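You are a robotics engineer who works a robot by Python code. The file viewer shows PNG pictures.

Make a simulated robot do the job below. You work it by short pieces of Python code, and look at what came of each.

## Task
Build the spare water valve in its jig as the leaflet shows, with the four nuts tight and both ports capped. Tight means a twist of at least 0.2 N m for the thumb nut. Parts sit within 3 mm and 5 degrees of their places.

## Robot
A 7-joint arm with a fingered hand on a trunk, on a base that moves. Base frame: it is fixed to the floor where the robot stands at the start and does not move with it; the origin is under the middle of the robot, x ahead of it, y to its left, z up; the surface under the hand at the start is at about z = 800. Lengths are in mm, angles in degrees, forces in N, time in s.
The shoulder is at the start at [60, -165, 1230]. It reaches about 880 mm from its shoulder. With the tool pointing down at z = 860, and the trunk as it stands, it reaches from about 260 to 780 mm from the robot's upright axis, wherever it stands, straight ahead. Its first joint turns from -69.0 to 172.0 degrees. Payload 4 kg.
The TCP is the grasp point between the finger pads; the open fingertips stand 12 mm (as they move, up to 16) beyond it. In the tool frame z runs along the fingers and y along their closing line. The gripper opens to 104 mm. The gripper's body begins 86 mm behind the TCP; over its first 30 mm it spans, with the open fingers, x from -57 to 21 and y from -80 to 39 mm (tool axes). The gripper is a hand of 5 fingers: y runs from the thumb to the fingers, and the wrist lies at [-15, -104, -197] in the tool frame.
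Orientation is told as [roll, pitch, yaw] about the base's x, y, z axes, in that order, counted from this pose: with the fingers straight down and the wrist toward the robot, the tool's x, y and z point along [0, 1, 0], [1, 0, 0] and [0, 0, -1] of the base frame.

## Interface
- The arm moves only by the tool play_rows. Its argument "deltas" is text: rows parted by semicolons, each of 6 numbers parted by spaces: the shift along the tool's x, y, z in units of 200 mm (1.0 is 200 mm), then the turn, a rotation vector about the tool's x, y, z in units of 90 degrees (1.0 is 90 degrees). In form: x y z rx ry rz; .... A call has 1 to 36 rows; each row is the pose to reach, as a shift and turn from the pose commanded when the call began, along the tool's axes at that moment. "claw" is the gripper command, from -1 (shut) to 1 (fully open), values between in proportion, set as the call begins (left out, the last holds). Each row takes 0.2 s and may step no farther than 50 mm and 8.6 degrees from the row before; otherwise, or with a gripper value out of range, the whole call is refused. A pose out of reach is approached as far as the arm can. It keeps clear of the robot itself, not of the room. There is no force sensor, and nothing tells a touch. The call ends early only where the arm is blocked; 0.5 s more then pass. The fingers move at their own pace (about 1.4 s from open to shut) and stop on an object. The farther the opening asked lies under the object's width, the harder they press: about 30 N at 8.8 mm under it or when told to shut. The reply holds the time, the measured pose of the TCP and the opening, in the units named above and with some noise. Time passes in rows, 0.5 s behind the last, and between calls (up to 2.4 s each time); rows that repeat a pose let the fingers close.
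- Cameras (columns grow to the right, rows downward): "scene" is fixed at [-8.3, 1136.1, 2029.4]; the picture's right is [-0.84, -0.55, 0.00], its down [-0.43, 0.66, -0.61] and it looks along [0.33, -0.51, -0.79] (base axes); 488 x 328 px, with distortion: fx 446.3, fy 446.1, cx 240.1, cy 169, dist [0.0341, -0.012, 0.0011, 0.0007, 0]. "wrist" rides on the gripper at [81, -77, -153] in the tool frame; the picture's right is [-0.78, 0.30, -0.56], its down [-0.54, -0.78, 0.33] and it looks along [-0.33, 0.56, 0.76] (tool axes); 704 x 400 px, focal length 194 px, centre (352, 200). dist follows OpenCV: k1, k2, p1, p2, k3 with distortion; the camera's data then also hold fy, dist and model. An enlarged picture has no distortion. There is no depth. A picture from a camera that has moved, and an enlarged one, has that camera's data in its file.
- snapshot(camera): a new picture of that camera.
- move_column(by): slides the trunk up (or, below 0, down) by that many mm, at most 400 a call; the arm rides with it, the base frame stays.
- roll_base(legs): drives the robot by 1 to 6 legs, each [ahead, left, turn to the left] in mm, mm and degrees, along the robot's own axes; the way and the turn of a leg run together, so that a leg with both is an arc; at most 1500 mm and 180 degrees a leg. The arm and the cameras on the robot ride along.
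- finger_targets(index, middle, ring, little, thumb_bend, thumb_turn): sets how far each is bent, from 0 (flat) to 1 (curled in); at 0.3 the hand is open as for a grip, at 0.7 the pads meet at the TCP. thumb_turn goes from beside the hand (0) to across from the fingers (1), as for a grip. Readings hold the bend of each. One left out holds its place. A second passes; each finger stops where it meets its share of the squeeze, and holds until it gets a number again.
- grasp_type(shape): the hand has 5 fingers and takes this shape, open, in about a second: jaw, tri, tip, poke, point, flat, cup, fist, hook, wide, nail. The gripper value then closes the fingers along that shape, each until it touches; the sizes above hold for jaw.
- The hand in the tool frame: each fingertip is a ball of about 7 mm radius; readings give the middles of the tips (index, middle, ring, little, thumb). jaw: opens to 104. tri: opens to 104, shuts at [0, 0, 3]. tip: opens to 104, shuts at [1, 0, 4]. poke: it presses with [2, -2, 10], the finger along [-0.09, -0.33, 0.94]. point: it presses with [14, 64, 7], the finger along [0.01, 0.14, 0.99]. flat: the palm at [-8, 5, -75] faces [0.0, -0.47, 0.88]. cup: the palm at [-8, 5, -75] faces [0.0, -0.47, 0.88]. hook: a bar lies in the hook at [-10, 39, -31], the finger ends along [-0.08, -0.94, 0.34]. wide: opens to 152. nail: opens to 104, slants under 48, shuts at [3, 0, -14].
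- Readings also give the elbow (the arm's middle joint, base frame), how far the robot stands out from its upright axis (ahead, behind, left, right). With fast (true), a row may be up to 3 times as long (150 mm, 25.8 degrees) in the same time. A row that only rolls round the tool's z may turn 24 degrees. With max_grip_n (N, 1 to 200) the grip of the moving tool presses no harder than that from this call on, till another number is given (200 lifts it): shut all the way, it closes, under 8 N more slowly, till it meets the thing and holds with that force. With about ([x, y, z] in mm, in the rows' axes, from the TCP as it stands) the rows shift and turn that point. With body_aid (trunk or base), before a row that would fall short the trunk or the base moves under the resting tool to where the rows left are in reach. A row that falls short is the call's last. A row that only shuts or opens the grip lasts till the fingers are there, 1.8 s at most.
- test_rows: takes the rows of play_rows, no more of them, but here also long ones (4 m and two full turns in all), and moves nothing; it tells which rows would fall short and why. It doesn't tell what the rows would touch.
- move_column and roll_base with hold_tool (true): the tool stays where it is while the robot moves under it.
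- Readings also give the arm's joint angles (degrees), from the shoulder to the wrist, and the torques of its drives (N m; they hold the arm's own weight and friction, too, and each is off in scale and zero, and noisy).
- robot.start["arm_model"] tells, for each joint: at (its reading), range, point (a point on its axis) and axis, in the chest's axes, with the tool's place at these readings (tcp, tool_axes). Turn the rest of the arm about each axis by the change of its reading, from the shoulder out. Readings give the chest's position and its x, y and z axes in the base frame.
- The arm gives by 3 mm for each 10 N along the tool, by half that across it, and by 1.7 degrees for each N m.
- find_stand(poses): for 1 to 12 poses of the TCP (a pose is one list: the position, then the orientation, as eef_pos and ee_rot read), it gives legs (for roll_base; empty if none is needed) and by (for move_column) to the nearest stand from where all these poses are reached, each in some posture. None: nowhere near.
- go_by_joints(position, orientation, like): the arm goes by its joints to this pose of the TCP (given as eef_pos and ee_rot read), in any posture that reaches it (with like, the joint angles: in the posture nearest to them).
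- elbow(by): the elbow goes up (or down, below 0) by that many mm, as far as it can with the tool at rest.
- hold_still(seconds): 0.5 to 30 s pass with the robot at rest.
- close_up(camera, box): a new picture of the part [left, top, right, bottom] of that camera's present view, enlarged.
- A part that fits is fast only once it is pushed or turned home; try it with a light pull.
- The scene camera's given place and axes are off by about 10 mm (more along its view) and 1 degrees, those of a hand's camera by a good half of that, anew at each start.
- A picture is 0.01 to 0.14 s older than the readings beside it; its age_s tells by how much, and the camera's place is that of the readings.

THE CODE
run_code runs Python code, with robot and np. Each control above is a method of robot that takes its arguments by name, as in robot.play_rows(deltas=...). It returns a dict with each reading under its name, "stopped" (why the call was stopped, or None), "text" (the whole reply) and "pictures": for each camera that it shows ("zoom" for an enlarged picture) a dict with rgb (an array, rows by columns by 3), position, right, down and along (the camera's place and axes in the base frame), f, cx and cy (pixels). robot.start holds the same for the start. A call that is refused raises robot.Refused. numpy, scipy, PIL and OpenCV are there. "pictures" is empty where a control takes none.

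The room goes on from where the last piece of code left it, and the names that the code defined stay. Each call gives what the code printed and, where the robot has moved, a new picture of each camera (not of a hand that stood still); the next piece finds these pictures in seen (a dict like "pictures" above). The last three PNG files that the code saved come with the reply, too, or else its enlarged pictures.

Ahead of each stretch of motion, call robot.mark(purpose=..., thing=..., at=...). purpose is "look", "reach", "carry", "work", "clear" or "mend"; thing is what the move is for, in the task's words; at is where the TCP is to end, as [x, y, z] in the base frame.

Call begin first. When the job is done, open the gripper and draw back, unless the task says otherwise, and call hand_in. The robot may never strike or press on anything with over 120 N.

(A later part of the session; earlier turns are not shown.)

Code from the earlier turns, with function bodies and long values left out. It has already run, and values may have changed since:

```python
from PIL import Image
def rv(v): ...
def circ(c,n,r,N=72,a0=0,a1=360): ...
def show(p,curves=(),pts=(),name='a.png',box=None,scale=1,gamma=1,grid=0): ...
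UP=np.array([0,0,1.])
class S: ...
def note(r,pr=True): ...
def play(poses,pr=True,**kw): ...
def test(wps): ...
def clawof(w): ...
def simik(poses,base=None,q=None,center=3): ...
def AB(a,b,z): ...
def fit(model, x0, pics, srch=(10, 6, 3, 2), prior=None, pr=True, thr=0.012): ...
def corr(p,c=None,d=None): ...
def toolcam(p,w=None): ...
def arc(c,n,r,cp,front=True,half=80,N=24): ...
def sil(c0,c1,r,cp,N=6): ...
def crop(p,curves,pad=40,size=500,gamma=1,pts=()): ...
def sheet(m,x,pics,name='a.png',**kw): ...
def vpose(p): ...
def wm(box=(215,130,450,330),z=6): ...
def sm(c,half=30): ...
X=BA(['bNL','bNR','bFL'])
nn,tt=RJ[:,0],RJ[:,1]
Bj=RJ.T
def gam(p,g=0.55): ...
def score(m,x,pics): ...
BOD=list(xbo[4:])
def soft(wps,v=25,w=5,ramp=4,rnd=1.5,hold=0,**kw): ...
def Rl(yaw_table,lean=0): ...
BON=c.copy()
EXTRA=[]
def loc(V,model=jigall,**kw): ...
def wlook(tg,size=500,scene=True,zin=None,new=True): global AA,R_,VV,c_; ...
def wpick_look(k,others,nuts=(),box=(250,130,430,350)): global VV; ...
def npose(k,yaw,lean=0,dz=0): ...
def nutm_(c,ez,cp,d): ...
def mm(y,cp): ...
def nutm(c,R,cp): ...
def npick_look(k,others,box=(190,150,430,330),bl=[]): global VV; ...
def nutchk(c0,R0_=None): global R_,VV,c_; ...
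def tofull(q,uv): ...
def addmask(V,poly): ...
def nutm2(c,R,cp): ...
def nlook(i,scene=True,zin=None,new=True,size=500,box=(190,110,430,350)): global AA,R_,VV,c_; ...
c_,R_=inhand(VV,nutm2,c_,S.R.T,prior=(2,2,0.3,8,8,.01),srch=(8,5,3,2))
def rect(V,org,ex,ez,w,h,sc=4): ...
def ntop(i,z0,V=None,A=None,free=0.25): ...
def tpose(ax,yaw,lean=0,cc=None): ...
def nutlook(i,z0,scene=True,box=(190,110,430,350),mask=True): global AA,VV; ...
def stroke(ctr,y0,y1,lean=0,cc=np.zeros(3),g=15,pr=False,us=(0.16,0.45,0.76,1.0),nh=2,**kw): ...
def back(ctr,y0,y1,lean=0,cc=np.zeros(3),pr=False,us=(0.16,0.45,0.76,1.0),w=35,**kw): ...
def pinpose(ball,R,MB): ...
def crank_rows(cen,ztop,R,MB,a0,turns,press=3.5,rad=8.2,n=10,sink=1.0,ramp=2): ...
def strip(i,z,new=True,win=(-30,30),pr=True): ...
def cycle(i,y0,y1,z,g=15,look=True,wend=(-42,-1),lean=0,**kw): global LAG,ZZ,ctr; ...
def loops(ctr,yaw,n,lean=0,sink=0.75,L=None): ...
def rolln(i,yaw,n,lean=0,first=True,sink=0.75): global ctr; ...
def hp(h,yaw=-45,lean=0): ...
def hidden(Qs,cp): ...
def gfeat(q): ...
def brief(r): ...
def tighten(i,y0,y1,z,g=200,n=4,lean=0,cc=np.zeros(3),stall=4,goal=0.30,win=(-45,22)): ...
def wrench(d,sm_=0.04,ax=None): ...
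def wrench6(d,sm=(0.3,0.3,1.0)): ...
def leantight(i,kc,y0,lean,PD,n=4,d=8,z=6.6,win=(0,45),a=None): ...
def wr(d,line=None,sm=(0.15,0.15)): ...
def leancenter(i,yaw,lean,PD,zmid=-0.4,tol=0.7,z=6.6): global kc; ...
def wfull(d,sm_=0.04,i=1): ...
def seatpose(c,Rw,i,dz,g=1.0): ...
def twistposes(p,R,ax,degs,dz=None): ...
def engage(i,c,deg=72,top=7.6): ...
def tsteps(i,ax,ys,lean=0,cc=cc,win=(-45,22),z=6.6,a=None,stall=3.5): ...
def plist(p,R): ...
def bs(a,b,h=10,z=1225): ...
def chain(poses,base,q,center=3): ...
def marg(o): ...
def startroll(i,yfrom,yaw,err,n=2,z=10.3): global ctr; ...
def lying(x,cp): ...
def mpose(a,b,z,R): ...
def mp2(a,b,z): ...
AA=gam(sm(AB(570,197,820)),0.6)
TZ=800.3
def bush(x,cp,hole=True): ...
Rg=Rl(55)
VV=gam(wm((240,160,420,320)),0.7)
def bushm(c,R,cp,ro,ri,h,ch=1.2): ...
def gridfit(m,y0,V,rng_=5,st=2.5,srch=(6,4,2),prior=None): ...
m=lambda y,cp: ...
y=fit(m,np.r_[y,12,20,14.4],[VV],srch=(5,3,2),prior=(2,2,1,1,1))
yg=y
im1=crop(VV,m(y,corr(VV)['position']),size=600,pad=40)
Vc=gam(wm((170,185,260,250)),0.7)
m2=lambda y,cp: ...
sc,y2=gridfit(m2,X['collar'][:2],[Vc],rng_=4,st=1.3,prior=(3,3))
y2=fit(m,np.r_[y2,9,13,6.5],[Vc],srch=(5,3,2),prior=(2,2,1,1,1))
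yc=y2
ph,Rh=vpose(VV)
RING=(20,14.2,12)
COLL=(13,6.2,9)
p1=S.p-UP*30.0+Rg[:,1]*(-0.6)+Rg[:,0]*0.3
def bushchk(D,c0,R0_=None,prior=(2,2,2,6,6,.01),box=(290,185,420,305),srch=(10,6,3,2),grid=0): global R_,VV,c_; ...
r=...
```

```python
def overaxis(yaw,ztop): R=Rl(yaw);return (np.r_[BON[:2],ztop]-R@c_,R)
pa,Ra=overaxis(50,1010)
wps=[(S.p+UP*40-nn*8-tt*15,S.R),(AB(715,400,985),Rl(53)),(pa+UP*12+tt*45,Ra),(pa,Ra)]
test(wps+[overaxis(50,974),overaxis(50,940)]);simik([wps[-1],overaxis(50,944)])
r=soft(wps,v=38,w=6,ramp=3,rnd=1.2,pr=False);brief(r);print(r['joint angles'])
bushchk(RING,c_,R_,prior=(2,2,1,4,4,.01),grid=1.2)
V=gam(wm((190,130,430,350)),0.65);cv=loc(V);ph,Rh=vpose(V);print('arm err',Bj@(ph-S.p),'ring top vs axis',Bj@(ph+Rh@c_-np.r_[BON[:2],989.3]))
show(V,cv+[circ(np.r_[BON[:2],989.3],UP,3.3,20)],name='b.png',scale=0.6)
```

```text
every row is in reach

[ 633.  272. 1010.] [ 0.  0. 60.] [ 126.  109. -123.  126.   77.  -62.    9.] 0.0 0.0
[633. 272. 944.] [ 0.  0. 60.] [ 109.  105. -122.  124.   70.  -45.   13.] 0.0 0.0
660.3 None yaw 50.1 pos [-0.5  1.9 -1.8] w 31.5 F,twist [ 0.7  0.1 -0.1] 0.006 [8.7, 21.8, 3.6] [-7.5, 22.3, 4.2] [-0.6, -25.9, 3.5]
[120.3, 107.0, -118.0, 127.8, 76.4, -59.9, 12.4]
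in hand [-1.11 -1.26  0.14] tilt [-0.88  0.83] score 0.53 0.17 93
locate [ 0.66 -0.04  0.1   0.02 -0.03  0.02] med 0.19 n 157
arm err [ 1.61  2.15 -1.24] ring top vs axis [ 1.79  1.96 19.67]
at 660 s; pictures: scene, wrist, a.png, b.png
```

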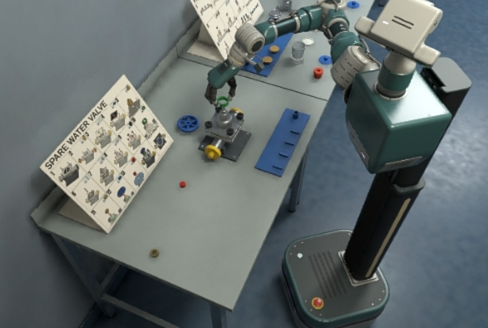

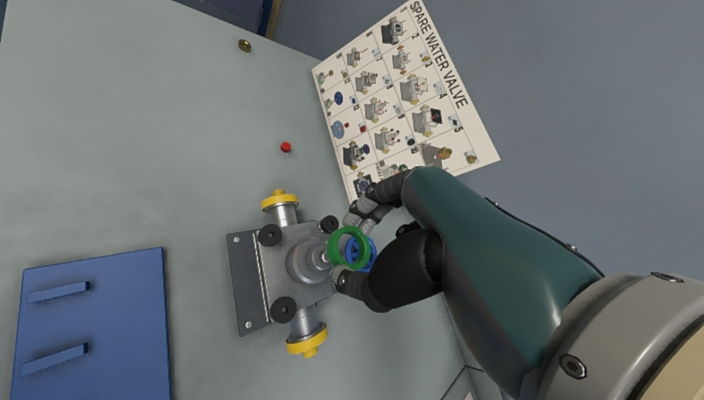

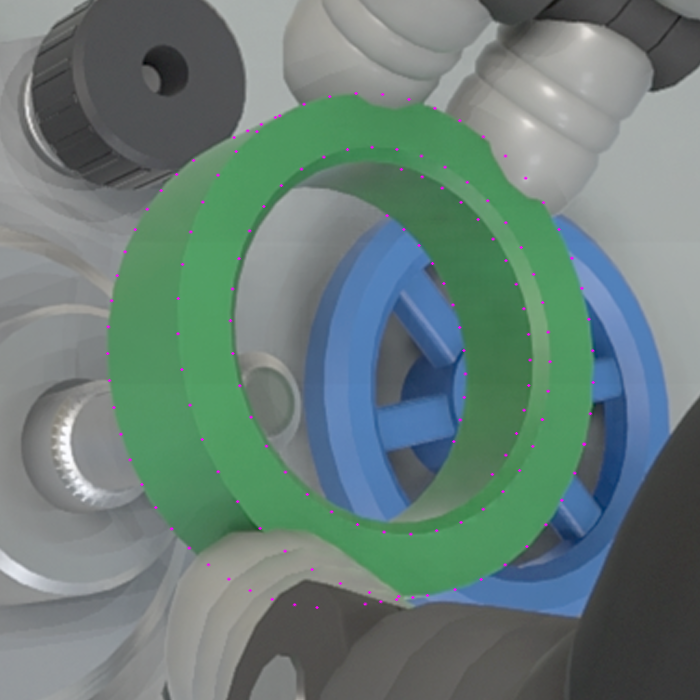

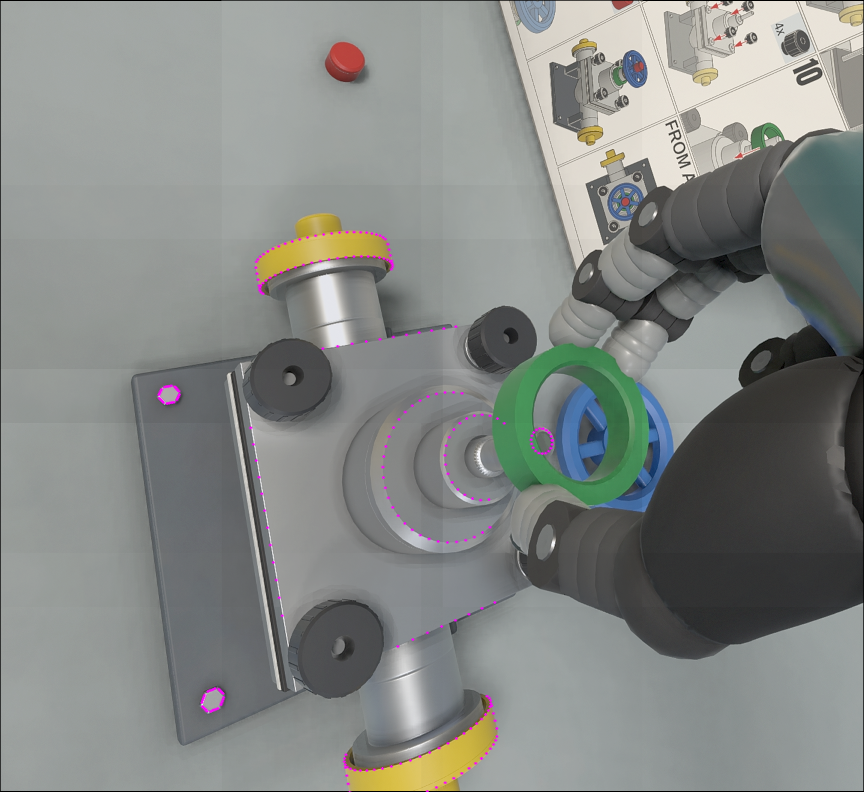

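```python
def blook(D,axis,scene=True,box=(190,130,430,350),srch=(6,4,2),zprior=1.0,locm=None):
    global c_,R_,VV,AA
    VV=gam(wm(box),0.65);cv=loc(VV) if locm is None else loc(VV,locm);show(VV,cv,name='b.png',scale=0.6);p,R=vpose(VV)
    c0=p+R@c_;Ra=R@R_;pics=[VV]
    AA=gam(sm(c0),0.7)
    if scene: pics.append(AA)
    m=lambda x,cp:bushm(x[:3],rv([x[3],x[4],0])@Ra,cp,*D)
    x=fit(m,np.r_[c0,0,0],pics,srch=srch,prior=(1,1,zprior,3,3));c=x[:3];Rw=rv([x[3],x[4],0])@Ra;ez=Rw[:,2]
    sheet(m,x,[VV,AA],'a.png',size=520,pad=25)
    c_=R.T@(c-p);R_=R.T@Rw;b=c-ez*D[2];ax=np.r_[axis[:2],0]
    print('top',Bj@(c-ax),'bottom',Bj@(b-ax),'tilt',np.degrees(Bj@ez)[:2],'in hand',c_,'arm err',Bj@(p-S.p));return c,Rw
def axpose(c,Rw,axis,ztop,g=0.8):
    ph,Rh=vpose(VV);ez=Rw[:,2];ax=np.cross(ez,UP);dR=rv(g*np.degrees(np.arcsin(np.linalg.norm(ax)))*ax/max(np.linalg.norm(ax),1e-9))
    pnew=np.r_[axis[:2],ztop]+dR@(ph-c);return S.p+(pnew-ph),dR@S.R
VV=V;pa,Ra=axpose(ph+Rh@c_,Rh@R_,BON,971.5,0.6)
r=soft([(pa+UP*24,Ra),(pa,Ra)],v=12,ramp=2,rnd=0.6,pr=False);brief(r)
c,Rw=blook(RING,BON)
```

```text
662.0 None yaw 49.9 pos [ 0.2 -0.1 -0.1] w 31.5 F,twist [ 0.4  0.  -0.3] -0.009 [8.7, 21.8, 3.6] [-7.5, 22.3, 4.2] [-0.6, -25.9, 3.5]
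locate [0.83 0.6  0.03 0.05 0.   0.05] med 0.23 n 154
fit [633.43 269.15 973.57  -0.12   0.25] med 0.34 n 189
top [ -0.28  -1.63 973.57] bottom [ -0.24  -1.72 961.57] tilt [-0.17  0.4 ] in hand [-0.88 -1.47 -0.37] arm err [1.65 0.53 0.32]
at 662 s; pictures: scene, wrist, b.png, a.png
```

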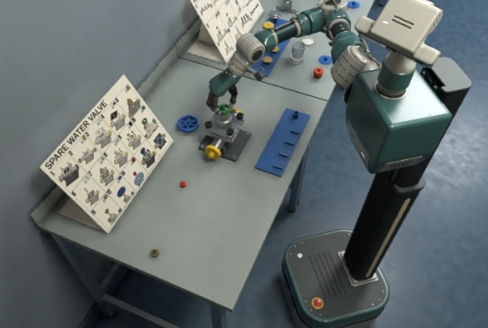

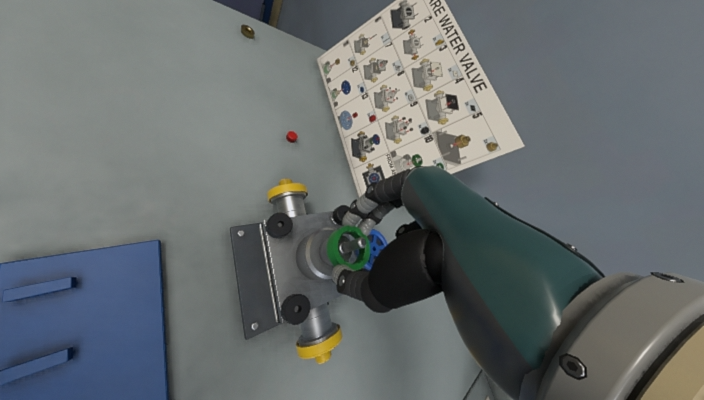

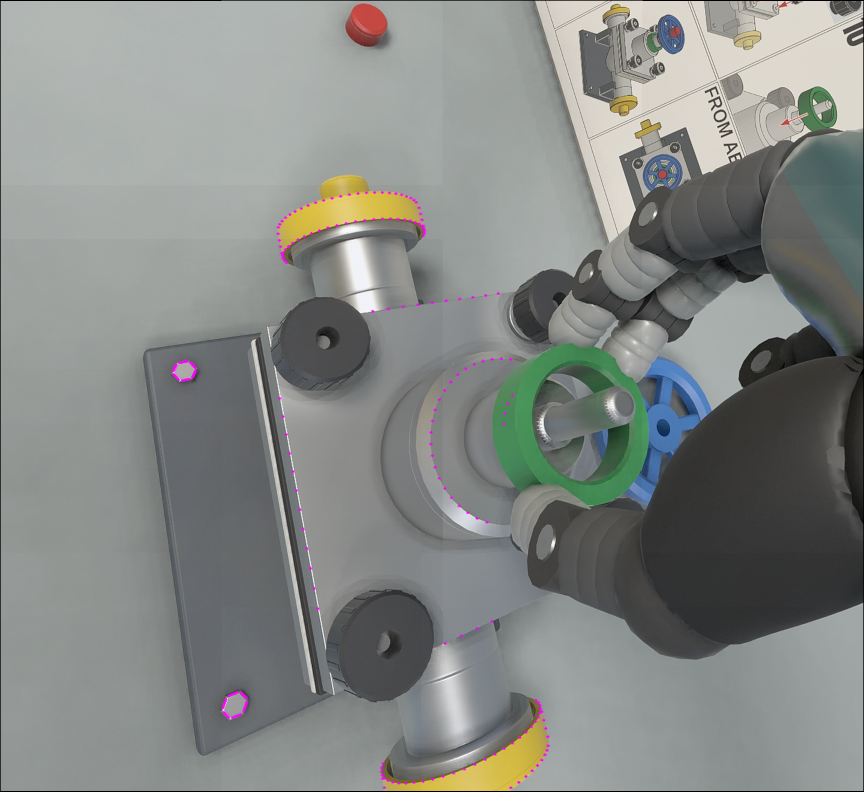

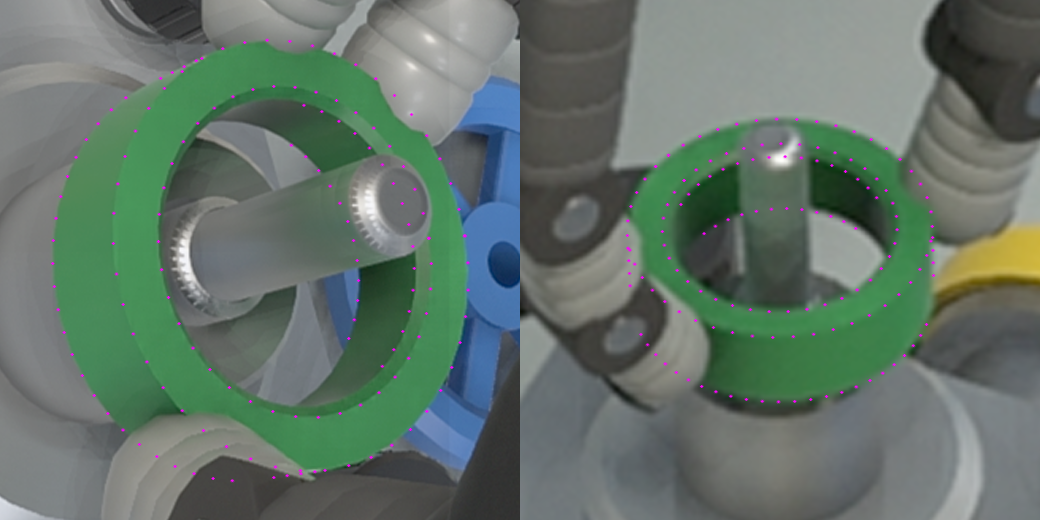

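```python
pa,Ra=axpose(c,Rw,BON,969,0.5)
r=soft([(pa,Ra),(pa-UP*8,Ra)],v=4,ramp=1,rnd=0.5,pr=False);brief(r)
c,Rw=blook(RING,BON)
if abs(wrench(r)[0][2])<2.0 and np.linalg.norm((c-BON)[:2])<1.2 and abs(c_[2])<1.5:
    pa,Ra=axpose(c,Rw,BON,946.5,0.5)
    r=soft([(pa,Ra)],v=6,ramp=1,pr=False);brief(r)
    c,Rw=blook(RING,BON)
```

```text
663.3 None yaw 49.9 pos [ 1.4  0.6 -0.9] w 30.9 F,twist [ 1.7  1.  -0.3] 0.017 [9.4, 19.2, 4.3] [-9.0, 21.9, 4.0] [-0.6, -25.9, 3.5]
locate [ 1.9   0.71  0.6   0.02 -0.   -0.  ] med 0.16 n 145
fit [633.61 271.33 960.11  -0.41   0.77] med 0.37 n 147
top [  0.29   0.48 960.11] bottom [  0.13   0.34 948.11] tilt [0.73 0.69] in hand [-0.96 -0.96 -0.38] arm err [ 1.54  0.68 -0.59]
664.3 None yaw 49.9 pos [-0.   0.7 -2. ] w 30.7 F,twist [ 0.4  0.6 -0.9] 0.034 [9.4, 19.2, 4.3] [-8.7, 22.4, 4.8] [-1.0, -26.3, 3.2]
locate [0.18 0.54 0.42 0.01 0.03 0.04] med 0.23 n 120
fit [632.97 270.91 946.21   0.36   0.13] med 0.28 n 151
top [ -0.42   0.18 946.21] bottom [ -0.53   0.25 934.21] tilt [ 0.54 -0.33] in hand [-1.19 -0.8  -0.22] arm err [ 0.84  0.88 -0.71]
at 664 s; pictures: scene, wrist, b.png, a.png
```

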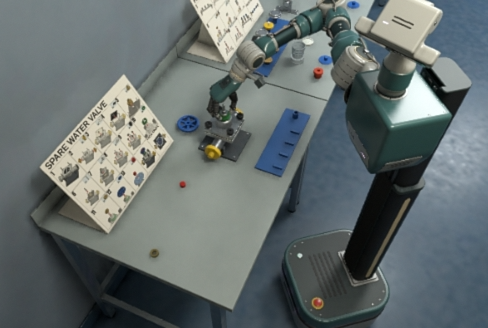

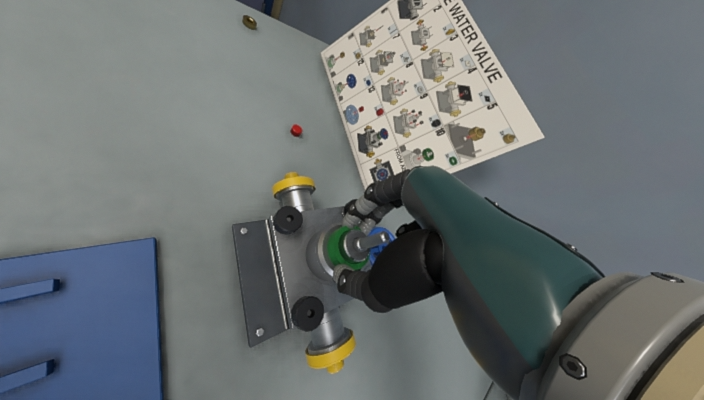

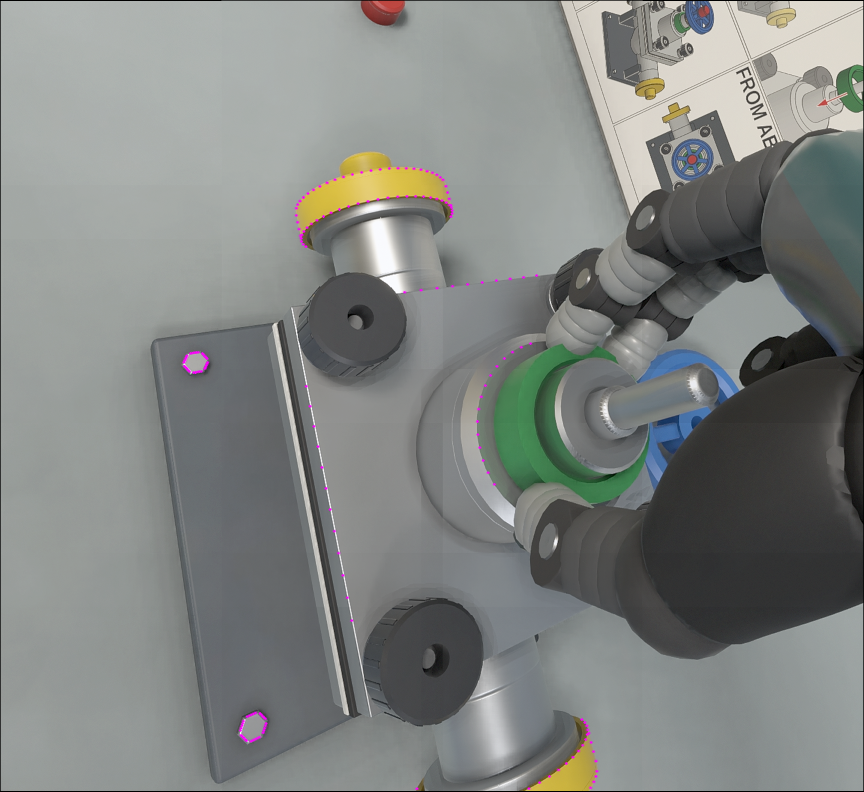

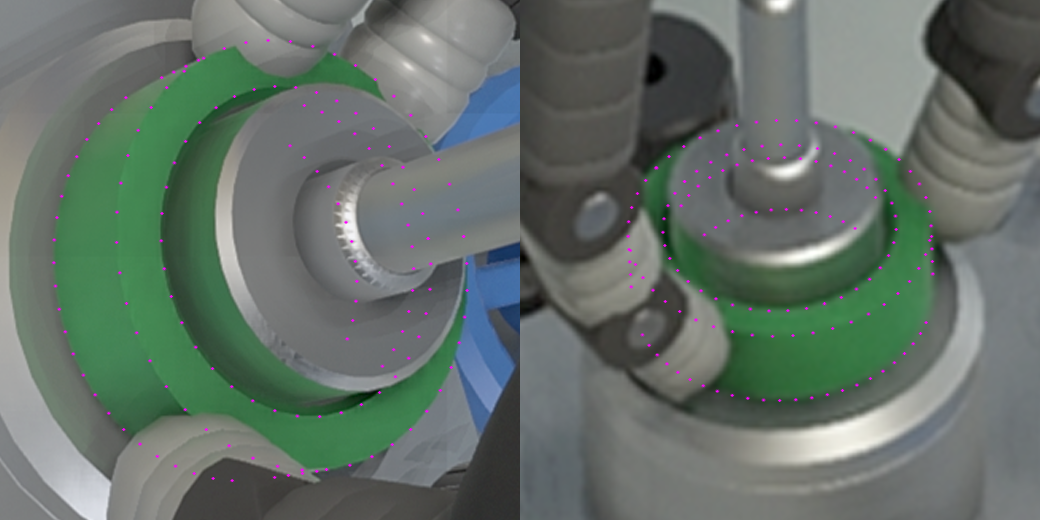

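```python
robot.mark(purpose='work',thing='green ring',at=[float(v) for v in S.p-UP*4.5])
r=play([(S.p-UP*2.5,S.R),(S.p-UP*4.8,S.R)],pr=False);brief(r)
c,Rw=blook(RING,BON,zprior=2.0);print(BON,BOD)
```

```text
665.3 None yaw 50.0 pos [1.2 1.1 2.1] w 26.6 F,twist [-0.7 -0.6 -2.3] 0.039 [9.2, 17.4, 4.0] [-8.8, 20.3, 3.9] [-0.2, -22.9, 2.8]
locate [ 1.17  0.08  0.55 -0.01  0.    0.04] med 0.22 n 118
fit [633.37 270.76 944.75  -1.9    1.28] med 0.33 n 126
top [ -0.05  -0.04 944.75] bottom [ -0.47  -0.3  932.76] tilt [2.01 1.23] in hand [-1.71 -0.85 -1.43] arm err [0.84 1.06 1.43]
[633.41 270.8  898.85] [np.float64(26.918507844136837), np.float64(33.284347518086996), np.float64(14.185627918692735), np.float64(55.25434816508029), np.float64(6.402644613821883)]
at 665 s; pictures: scene, wrist, b.png, a.png
```

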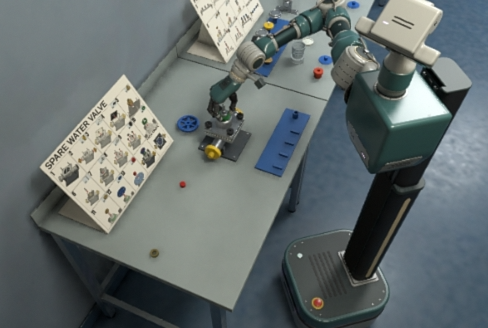

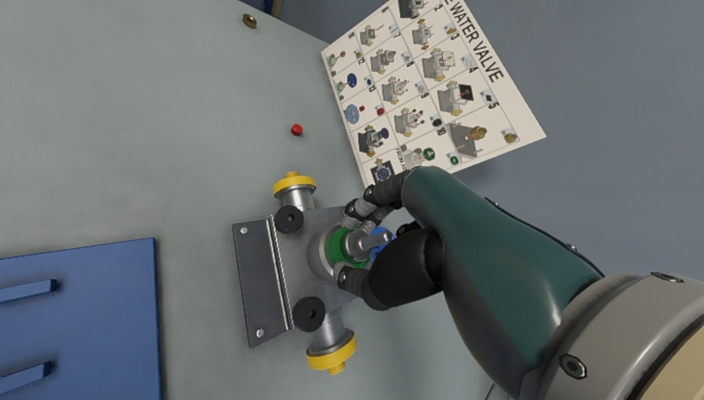

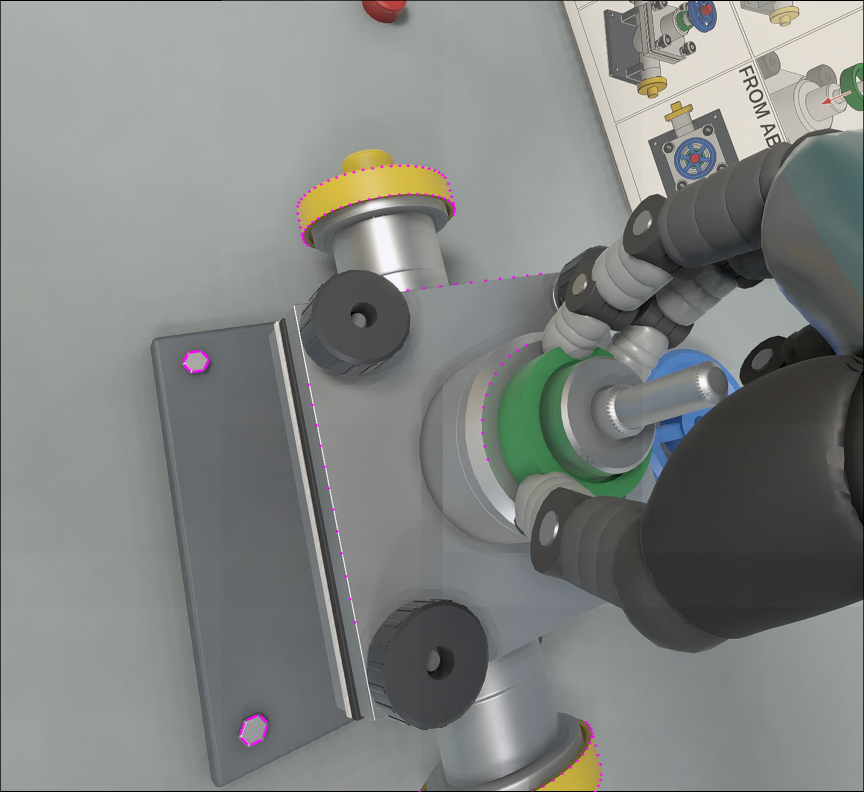

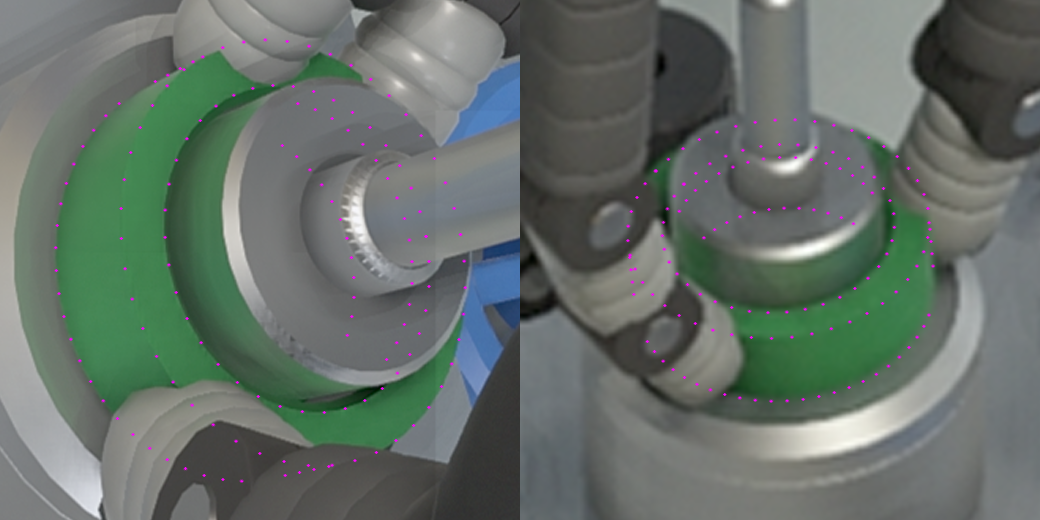

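```python
pr_=S.p.copy()
r=play([(pr_-UP*2.5,S.R),(pr_-UP*5,S.R)],pr=False);brief(r)
c,Rw=blook(RING,BON,zprior=2.0);Image.open('a.png').save('c.png')
r=play([(pr_-UP*1,S.R),(pr_+UP*3,S.R),(pr_+UP*5.5,S.R)],pr=False);brief(r)
c,Rw=blook(RING,BON,zprior=2.0,srch=(10,6,4,2))
```

```text
666.2 None yaw 49.9 pos [-0.   1.4  6.1] w 26.5 F,twist [ -0.1  -0.5 -10.3] 0.041 [9.2, 17.4, 4.0] [-10.2, 19.7, 4.1] [-0.2, -22.9, 2.8]
locate [ 0.03 -0.33  0.06 -0.04  0.01  0.05] med 0.2 n 112
fit [633.43 270.65 944.4   -0.09   0.21] med 0.28 n 141
top [ -0.01  -0.15 944.4 ] bottom [ -0.42  -0.41 932.41] tilt [1.96 1.24] in hand [-2.33 -0.89 -1.79] arm err [0.44 1.39 5.72]
667.2 None yaw 49.9 pos [-1.5  0.2 -0.1] w 24.1 F,twist [-0.4  0.3 -0.5] -0.044 [9.8, 16.0, 3.5] [-9.0, 19.2, 4.5] [0.4, -21.9, 2.5]
locate [1.55 0.96 0.28 0.   0.01 0.06] med 0.17 n 116
fit [632.97 270.43 948.57   1.54  -1.44] med 0.33 n 136
top [ -0.5   -0.29 948.57] bottom [ -0.64  -0.31 936.56] tilt [0.65 0.08] in hand [-0.84 -0.33 -2.  ] arm err [ 0.71 -0.14 -0.85]
at 667 s; pictures: scene, wrist, c.png, b.png, a.png
```

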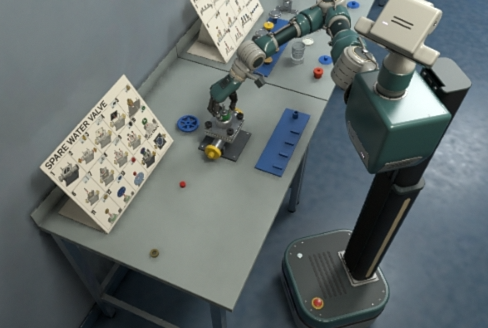

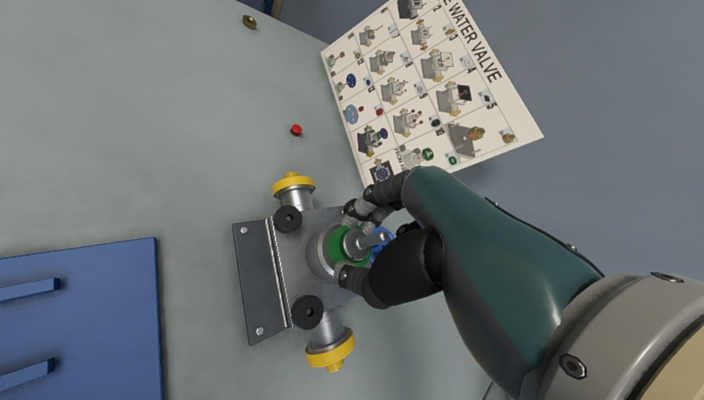

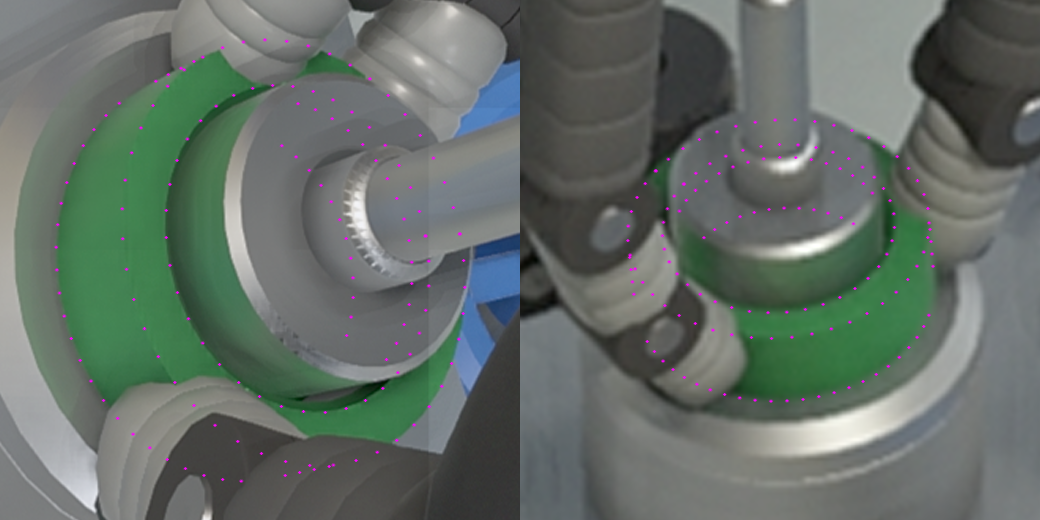

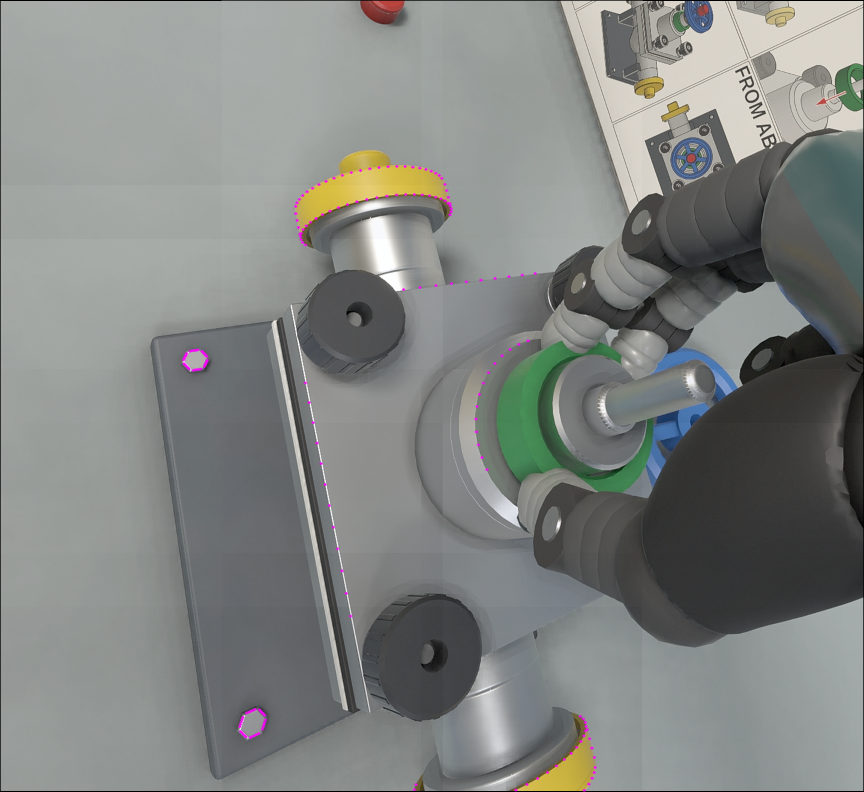

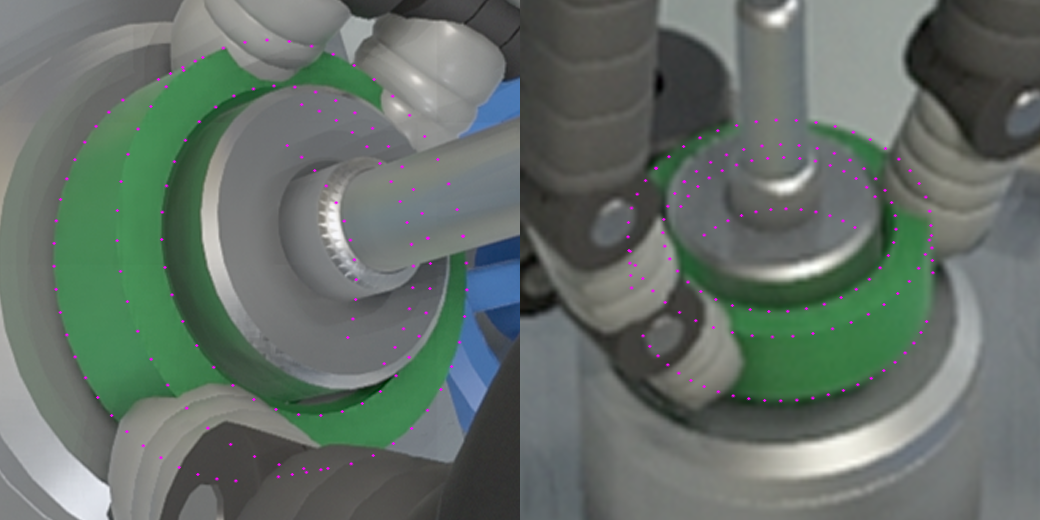

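```python
r=play([(S.p-UP*3,S.R),(S.p-UP*5.2,S.R)],pr=False);brief(r)
robot.mark(purpose='clear',thing='green ring',at=[float(v) for v in S.p+UP*70])
r=play([(S.p,S.R)]*3,claw=clawof(54),pr=False);brief(r)
c_=c_+np.array([0,0,0.3]);c,Rw=blook(RING,BON,zprior=2.0,srch=(10,6,4,2))
```

```text
667.7 None yaw 49.9 pos [-0.9  0.4  1. ] w 24.3 F,twist [-2.6  0.5 -3. ] 0.064 [9.8, 16.0, 3.5] [-9.0, 19.2, 4.5] [0.4, -21.9, 2.5]
669.3 None yaw 49.9 pos [-0.8 -0.7 -1.6] w 54.0 F,twist [0.1 0.1 0.3] -0.02 [9.0, 34.3, 4.3] [-8.5, 34.2, 3.7] [-1.3, -34.8, 3.1]
locate [ 0.59  0.67  0.86  0.02 -0.03  0.01] med 0.19 n 114
fit [633.51 270.71 944.09   0.31  -0.47] med 0.29 n 166
top [  0.08  -0.11 944.09] bottom [  0.05  -0.07 932.09] tilt [ 0.14 -0.18] in hand [-1.5   0.88 -3.34] arm err [ 0.   -0.43 -1.47]
at 669 s; pictures: scene, wrist, b.png, a.png
```

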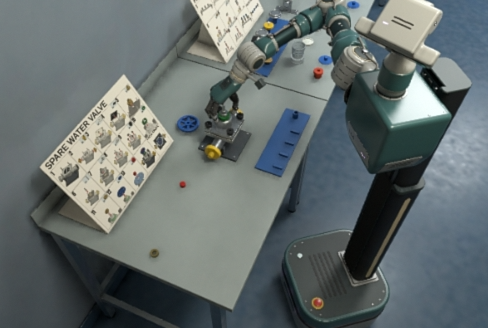

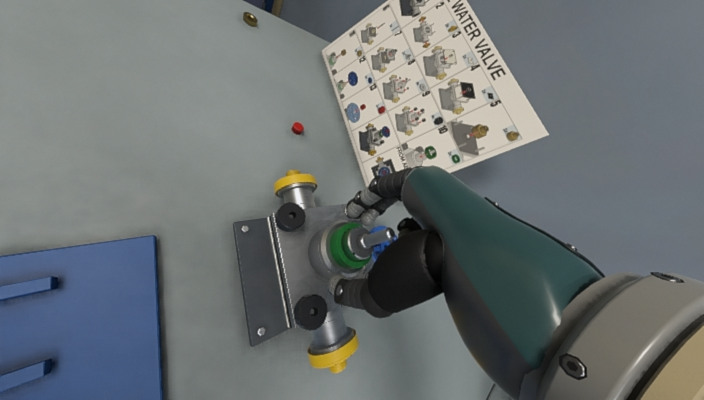

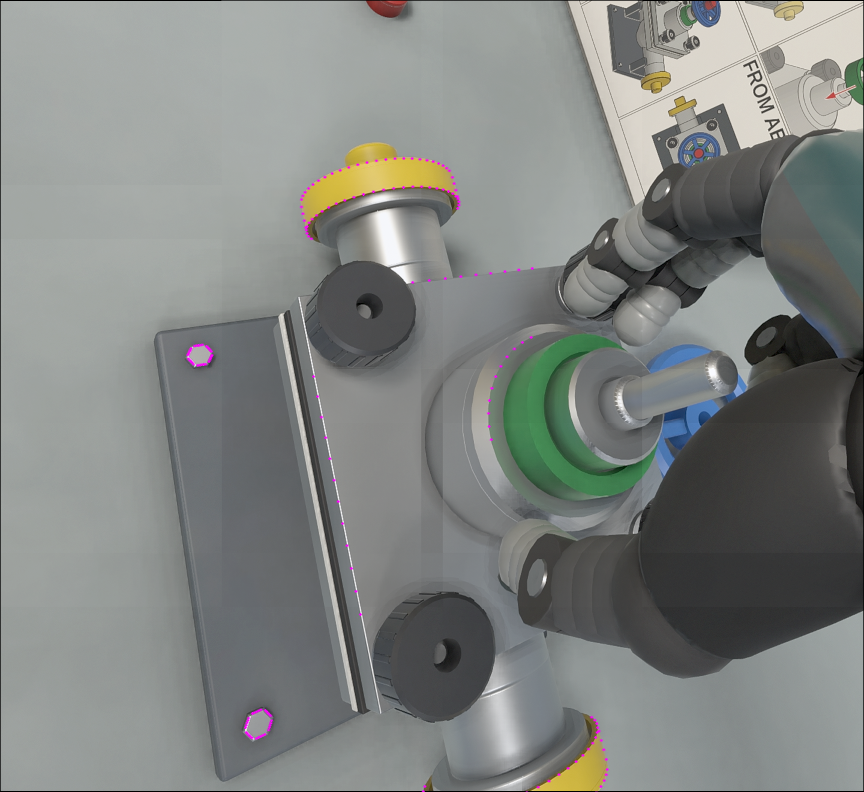

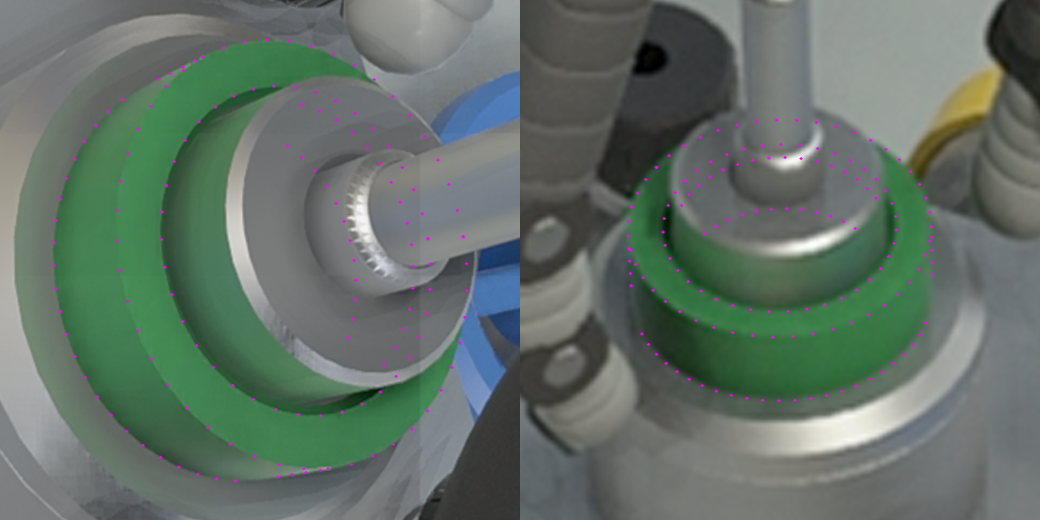

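```python
EXTRA.append((BON[:2],20,932,944))
NP=np.array([2.9,-0.5,-6.0])
Rc=Rl(52);pcol=np.r_[X['collar'][:2],TZ]-Rc@NP
wps=[(S.p+UP*62,S.R),(AB(655,215,1015),Rl(51)),(AB(668,520,905),Rc),(pcol+UP*48,Rc)]
test(wps+[(pcol,Rc)])
robot.mark(purpose='reach',thing='brass collar',at=[float(v) for v in pcol])
r=soft(wps,v=42,w=6,ramp=3,rnd=0.9,pr=False);brief(r)
r=robot.grasp_type(shape='nail');note(r,False);brief(r);print(r['joint angles'])
VV=gam(wm((240,170,420,330)),0.7)
m2=lambda y,cp:bushm(np.r_[y[:2],TZ+9],np.eye(3),cp,*COLL)
sc,y2=gridfit(m2,X['collar'][:2],[VV],rng_=3.9,st=1.3,prior=(3,3));print(sc,Bj@np.r_[y2-X['collar'][:2],0])
ph,Rh=vpose(VV);print('collar foot in tool',Rh.T@(np.r_[y2,TZ]-ph),'arm err',Bj@(ph-S.p))
sheet(m2,y2,[VV],'a.png',size=600,pad=60)
```

```text
every row is in reach

673.6 None yaw 52.1 pos [ 0.5  2.2 -2.5] w 54.0 F,twist [ 0.2 -0.2  0.2] -0.001 [9.0, 34.3, 4.3] [-8.4, 34.9, 4.2] [0.4, -34.9, 2.9]
674.5 None yaw 52.1 pos [ 0.6  2.1 -2.4] w 92.3 F,twist [ 0.2 -0.1 -0.2] -0.014 [0.9, 57.9, 2.1] [-9.7, -3.9, -43.5] [0.7, -57.7, 1.4]
[81.9, 12.1, -112.6, 59.6, 62.1, -37.9, 55.7]
0.6468889105288383 [0.52 1.37 0.  ]
collar foot in tool [ 2.12 -1.39 40.09] arm err [ 0.56  2.58 -1.92]
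at 676 s; pictures: scene, wrist, a.png
```

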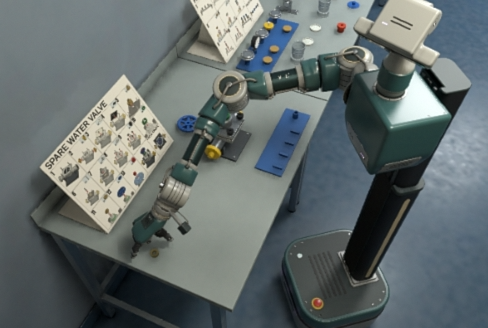

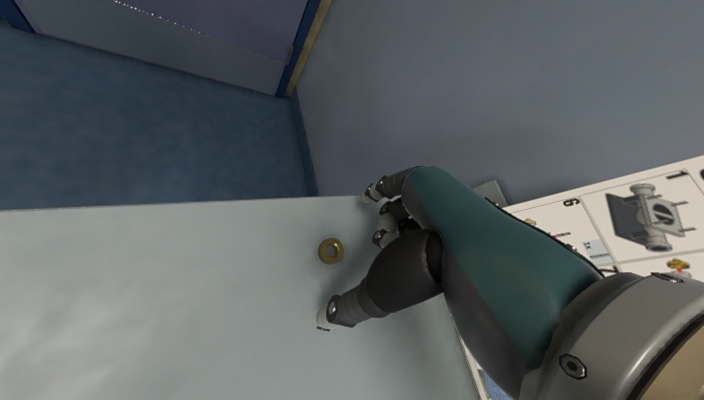

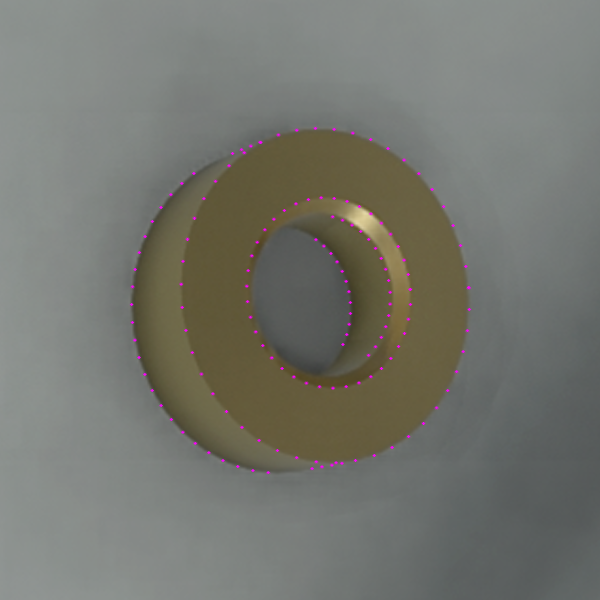

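```python
p1=S.p+Rh[:,0]*(2.12-2.9)+Rh[:,1]*(-1.39+0.5)-UP*(46.1-4.0);p0=S.p.copy()
ps=[(p0+(p1-p0)*u,Rc) for u in (0.04,0.13,0.26,0.42,0.62,0.82,0.95,1.0)]
r=play(ps,claw=clawof(38),pr=False);brief(r)
bushchk(COLL,np.array([2.9,-0.5,-11.0]),prior=(2,2,2,.5,.5,.01),grid=1.2)
```

```text
679.6 None yaw 52.1 pos [ 0.6  0.  -2. ] w 39.7 F,twist [ 0.1  0.3 -0.1] -0.019 [2.6, 26.1, -14.2] [-8.5, -3.9, -47.0] [2.2, -26.9, -14.9]
in hand [  3.01   0.99 -10.34] tilt [-0.12 -0.05] score 0.72 0.12 117
at 680 s; pictures: scene, wrist, a.png
```

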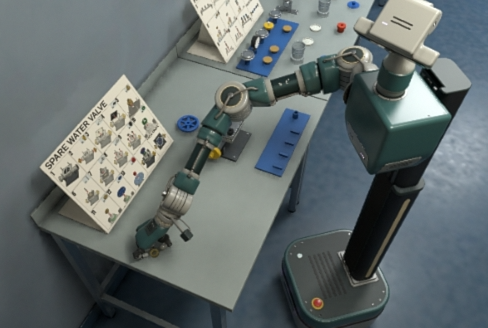

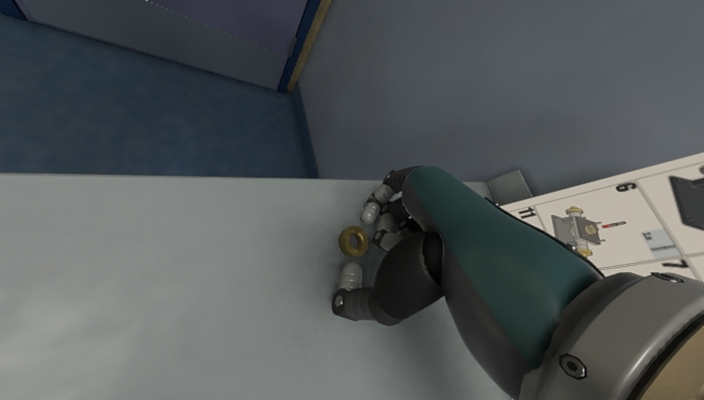

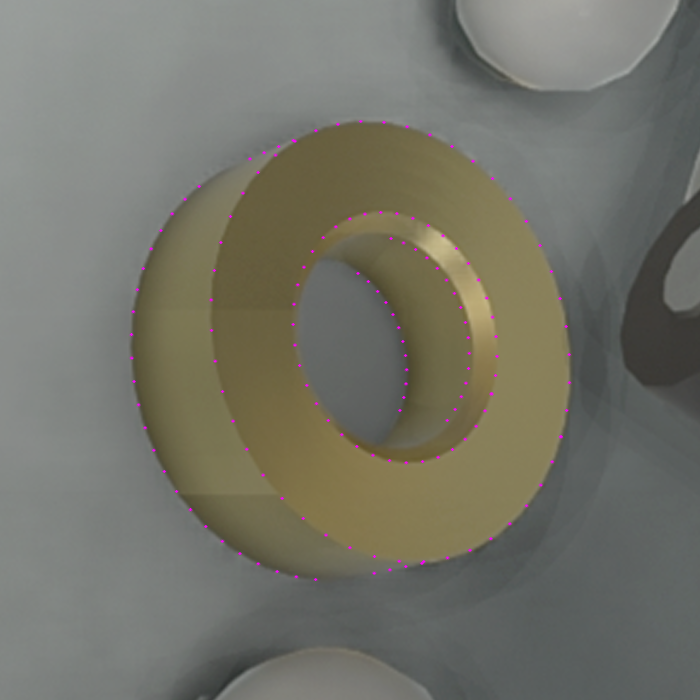

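```python
p1=S.p+Rc[:,1]*1.4-UP*5.3
r=play([(S.p*0.4+p1*0.6,Rc),(p1,Rc)],pr=False);brief(r)
r=play([(S.p,Rc)]*7,claw=-1,max_grip_n=6,pr=False);brief(r)
bushchk(COLL,np.array([2.9,-0.5,-15.0]),prior=(2,2,1.5,5,5,.01),grid=1.2)
```

```text
680.4 None yaw 52.1 pos [-0.3 -0.8 -0.7] w 39.8 F,twist [-0.1  0.1 -0.3] 0.044 [2.6, 26.1, -14.2] [-8.5, -3.9, -47.0] [2.2, -26.9, -14.9]
683.2 None yaw 52.1 pos [-0.7  0.1 -2.4] w 18.8 F,twist [ 0.2 -0.1 -1.5] 0.02 [3.8, 16.5, -13.1] [-8.3, -2.8, -58.4] [2.9, -19.5, -14.1]
in hand [  3.09  -0.79 -15.39] tilt [0.31 0.42] score 0.59 0.12 104
at 683 s; pictures: scene, wrist, a.png
```

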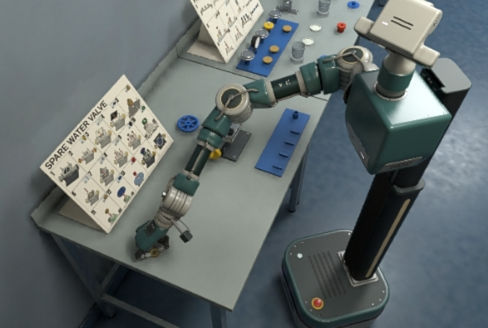

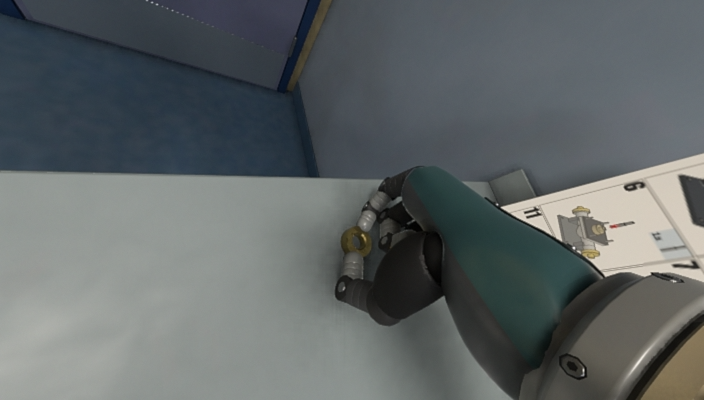

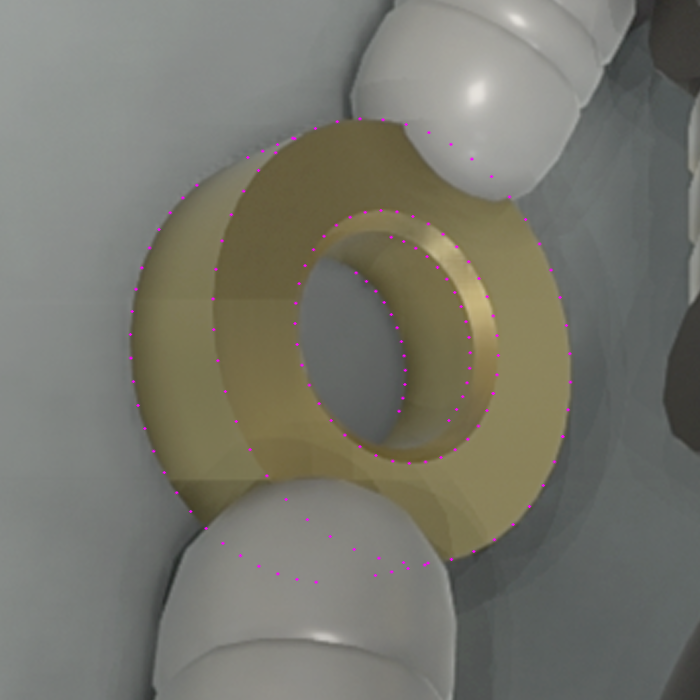

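```python
robot.mark(purpose='carry',thing='brass collar',at=[float(BON[0]),float(BON[1]),948.0])
r=play([(S.p+UP*d,Rc) for d in (4,11,19,27,32)],pr=False);brief(r)
bushchk(COLL,c_,R_,prior=(2,2,1.5,6,6,.01),grid=1.2)
if 15<r['gripper_width']<22 and np.degrees(np.arccos(abs(R_[2,2])))<5:
    pa,Ra=overaxis(50,1006.5)
    wps=[(S.p+UP*40-tt*20,S.R),(AB(672,420,965),Rl(51)),(pa+UP*14+tt*50,Ra),(pa,Ra)]
    test(wps+[overaxis(50,963)])
    r=soft(wps,v=34,w=6,ramp=4,rnd=1.4,hold=1,pr=False);brief(r)
    bushchk(COLL,c_,R_,prior=(2,2,1.5,6,6,.01),grid=1.2);Image.open('a.png').save('c.png')
    c,Rw=blook(COLL,BON)
```

```text
684.6 None yaw 52.1 pos [-0.6  0.9 -2.7] w 18.5 F,twist [-0.6 -0.4  1.2] 0.005 [3.8, 16.5, -13.1] [-8.3, -2.8, -58.4] [3.1, -18.7, -15.0]
in hand [  3.06  -0.48 -15.15] tilt [0.84 1.08] score 0.6 0.15 109
every row is in reach

689.3 None yaw 49.9 pos [ 0.8  0.7 -0.1] w 18.1 F,twist [ 0.6 -0.1 -0.2] -0.008 [3.8, 16.5, -13.1] [-8.3, -2.8, -58.4] [2.6, -18.4, -14.9]
in hand [  2.13  -0.47 -14.91] tilt [0.83 1.05] score 0.57 0.16 88
locate [ 0.91 -0.2  -0.35 -0.02 -0.02  0.04] med 0.24 n 161
fit [ 634.89  270.52 1006.15   -0.24    0.21] med 0.29 n 198
top [   1.4    -0.54 1006.15] bottom [  1.19  -0.74 997.15] tilt [1.34 1.31] in hand [  2.43  -0.79 -15.52] arm err [ 1.05  0.08 -0.73]
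at 689 s; pictures: scene, wrist, c.png, b.png, a.png
```

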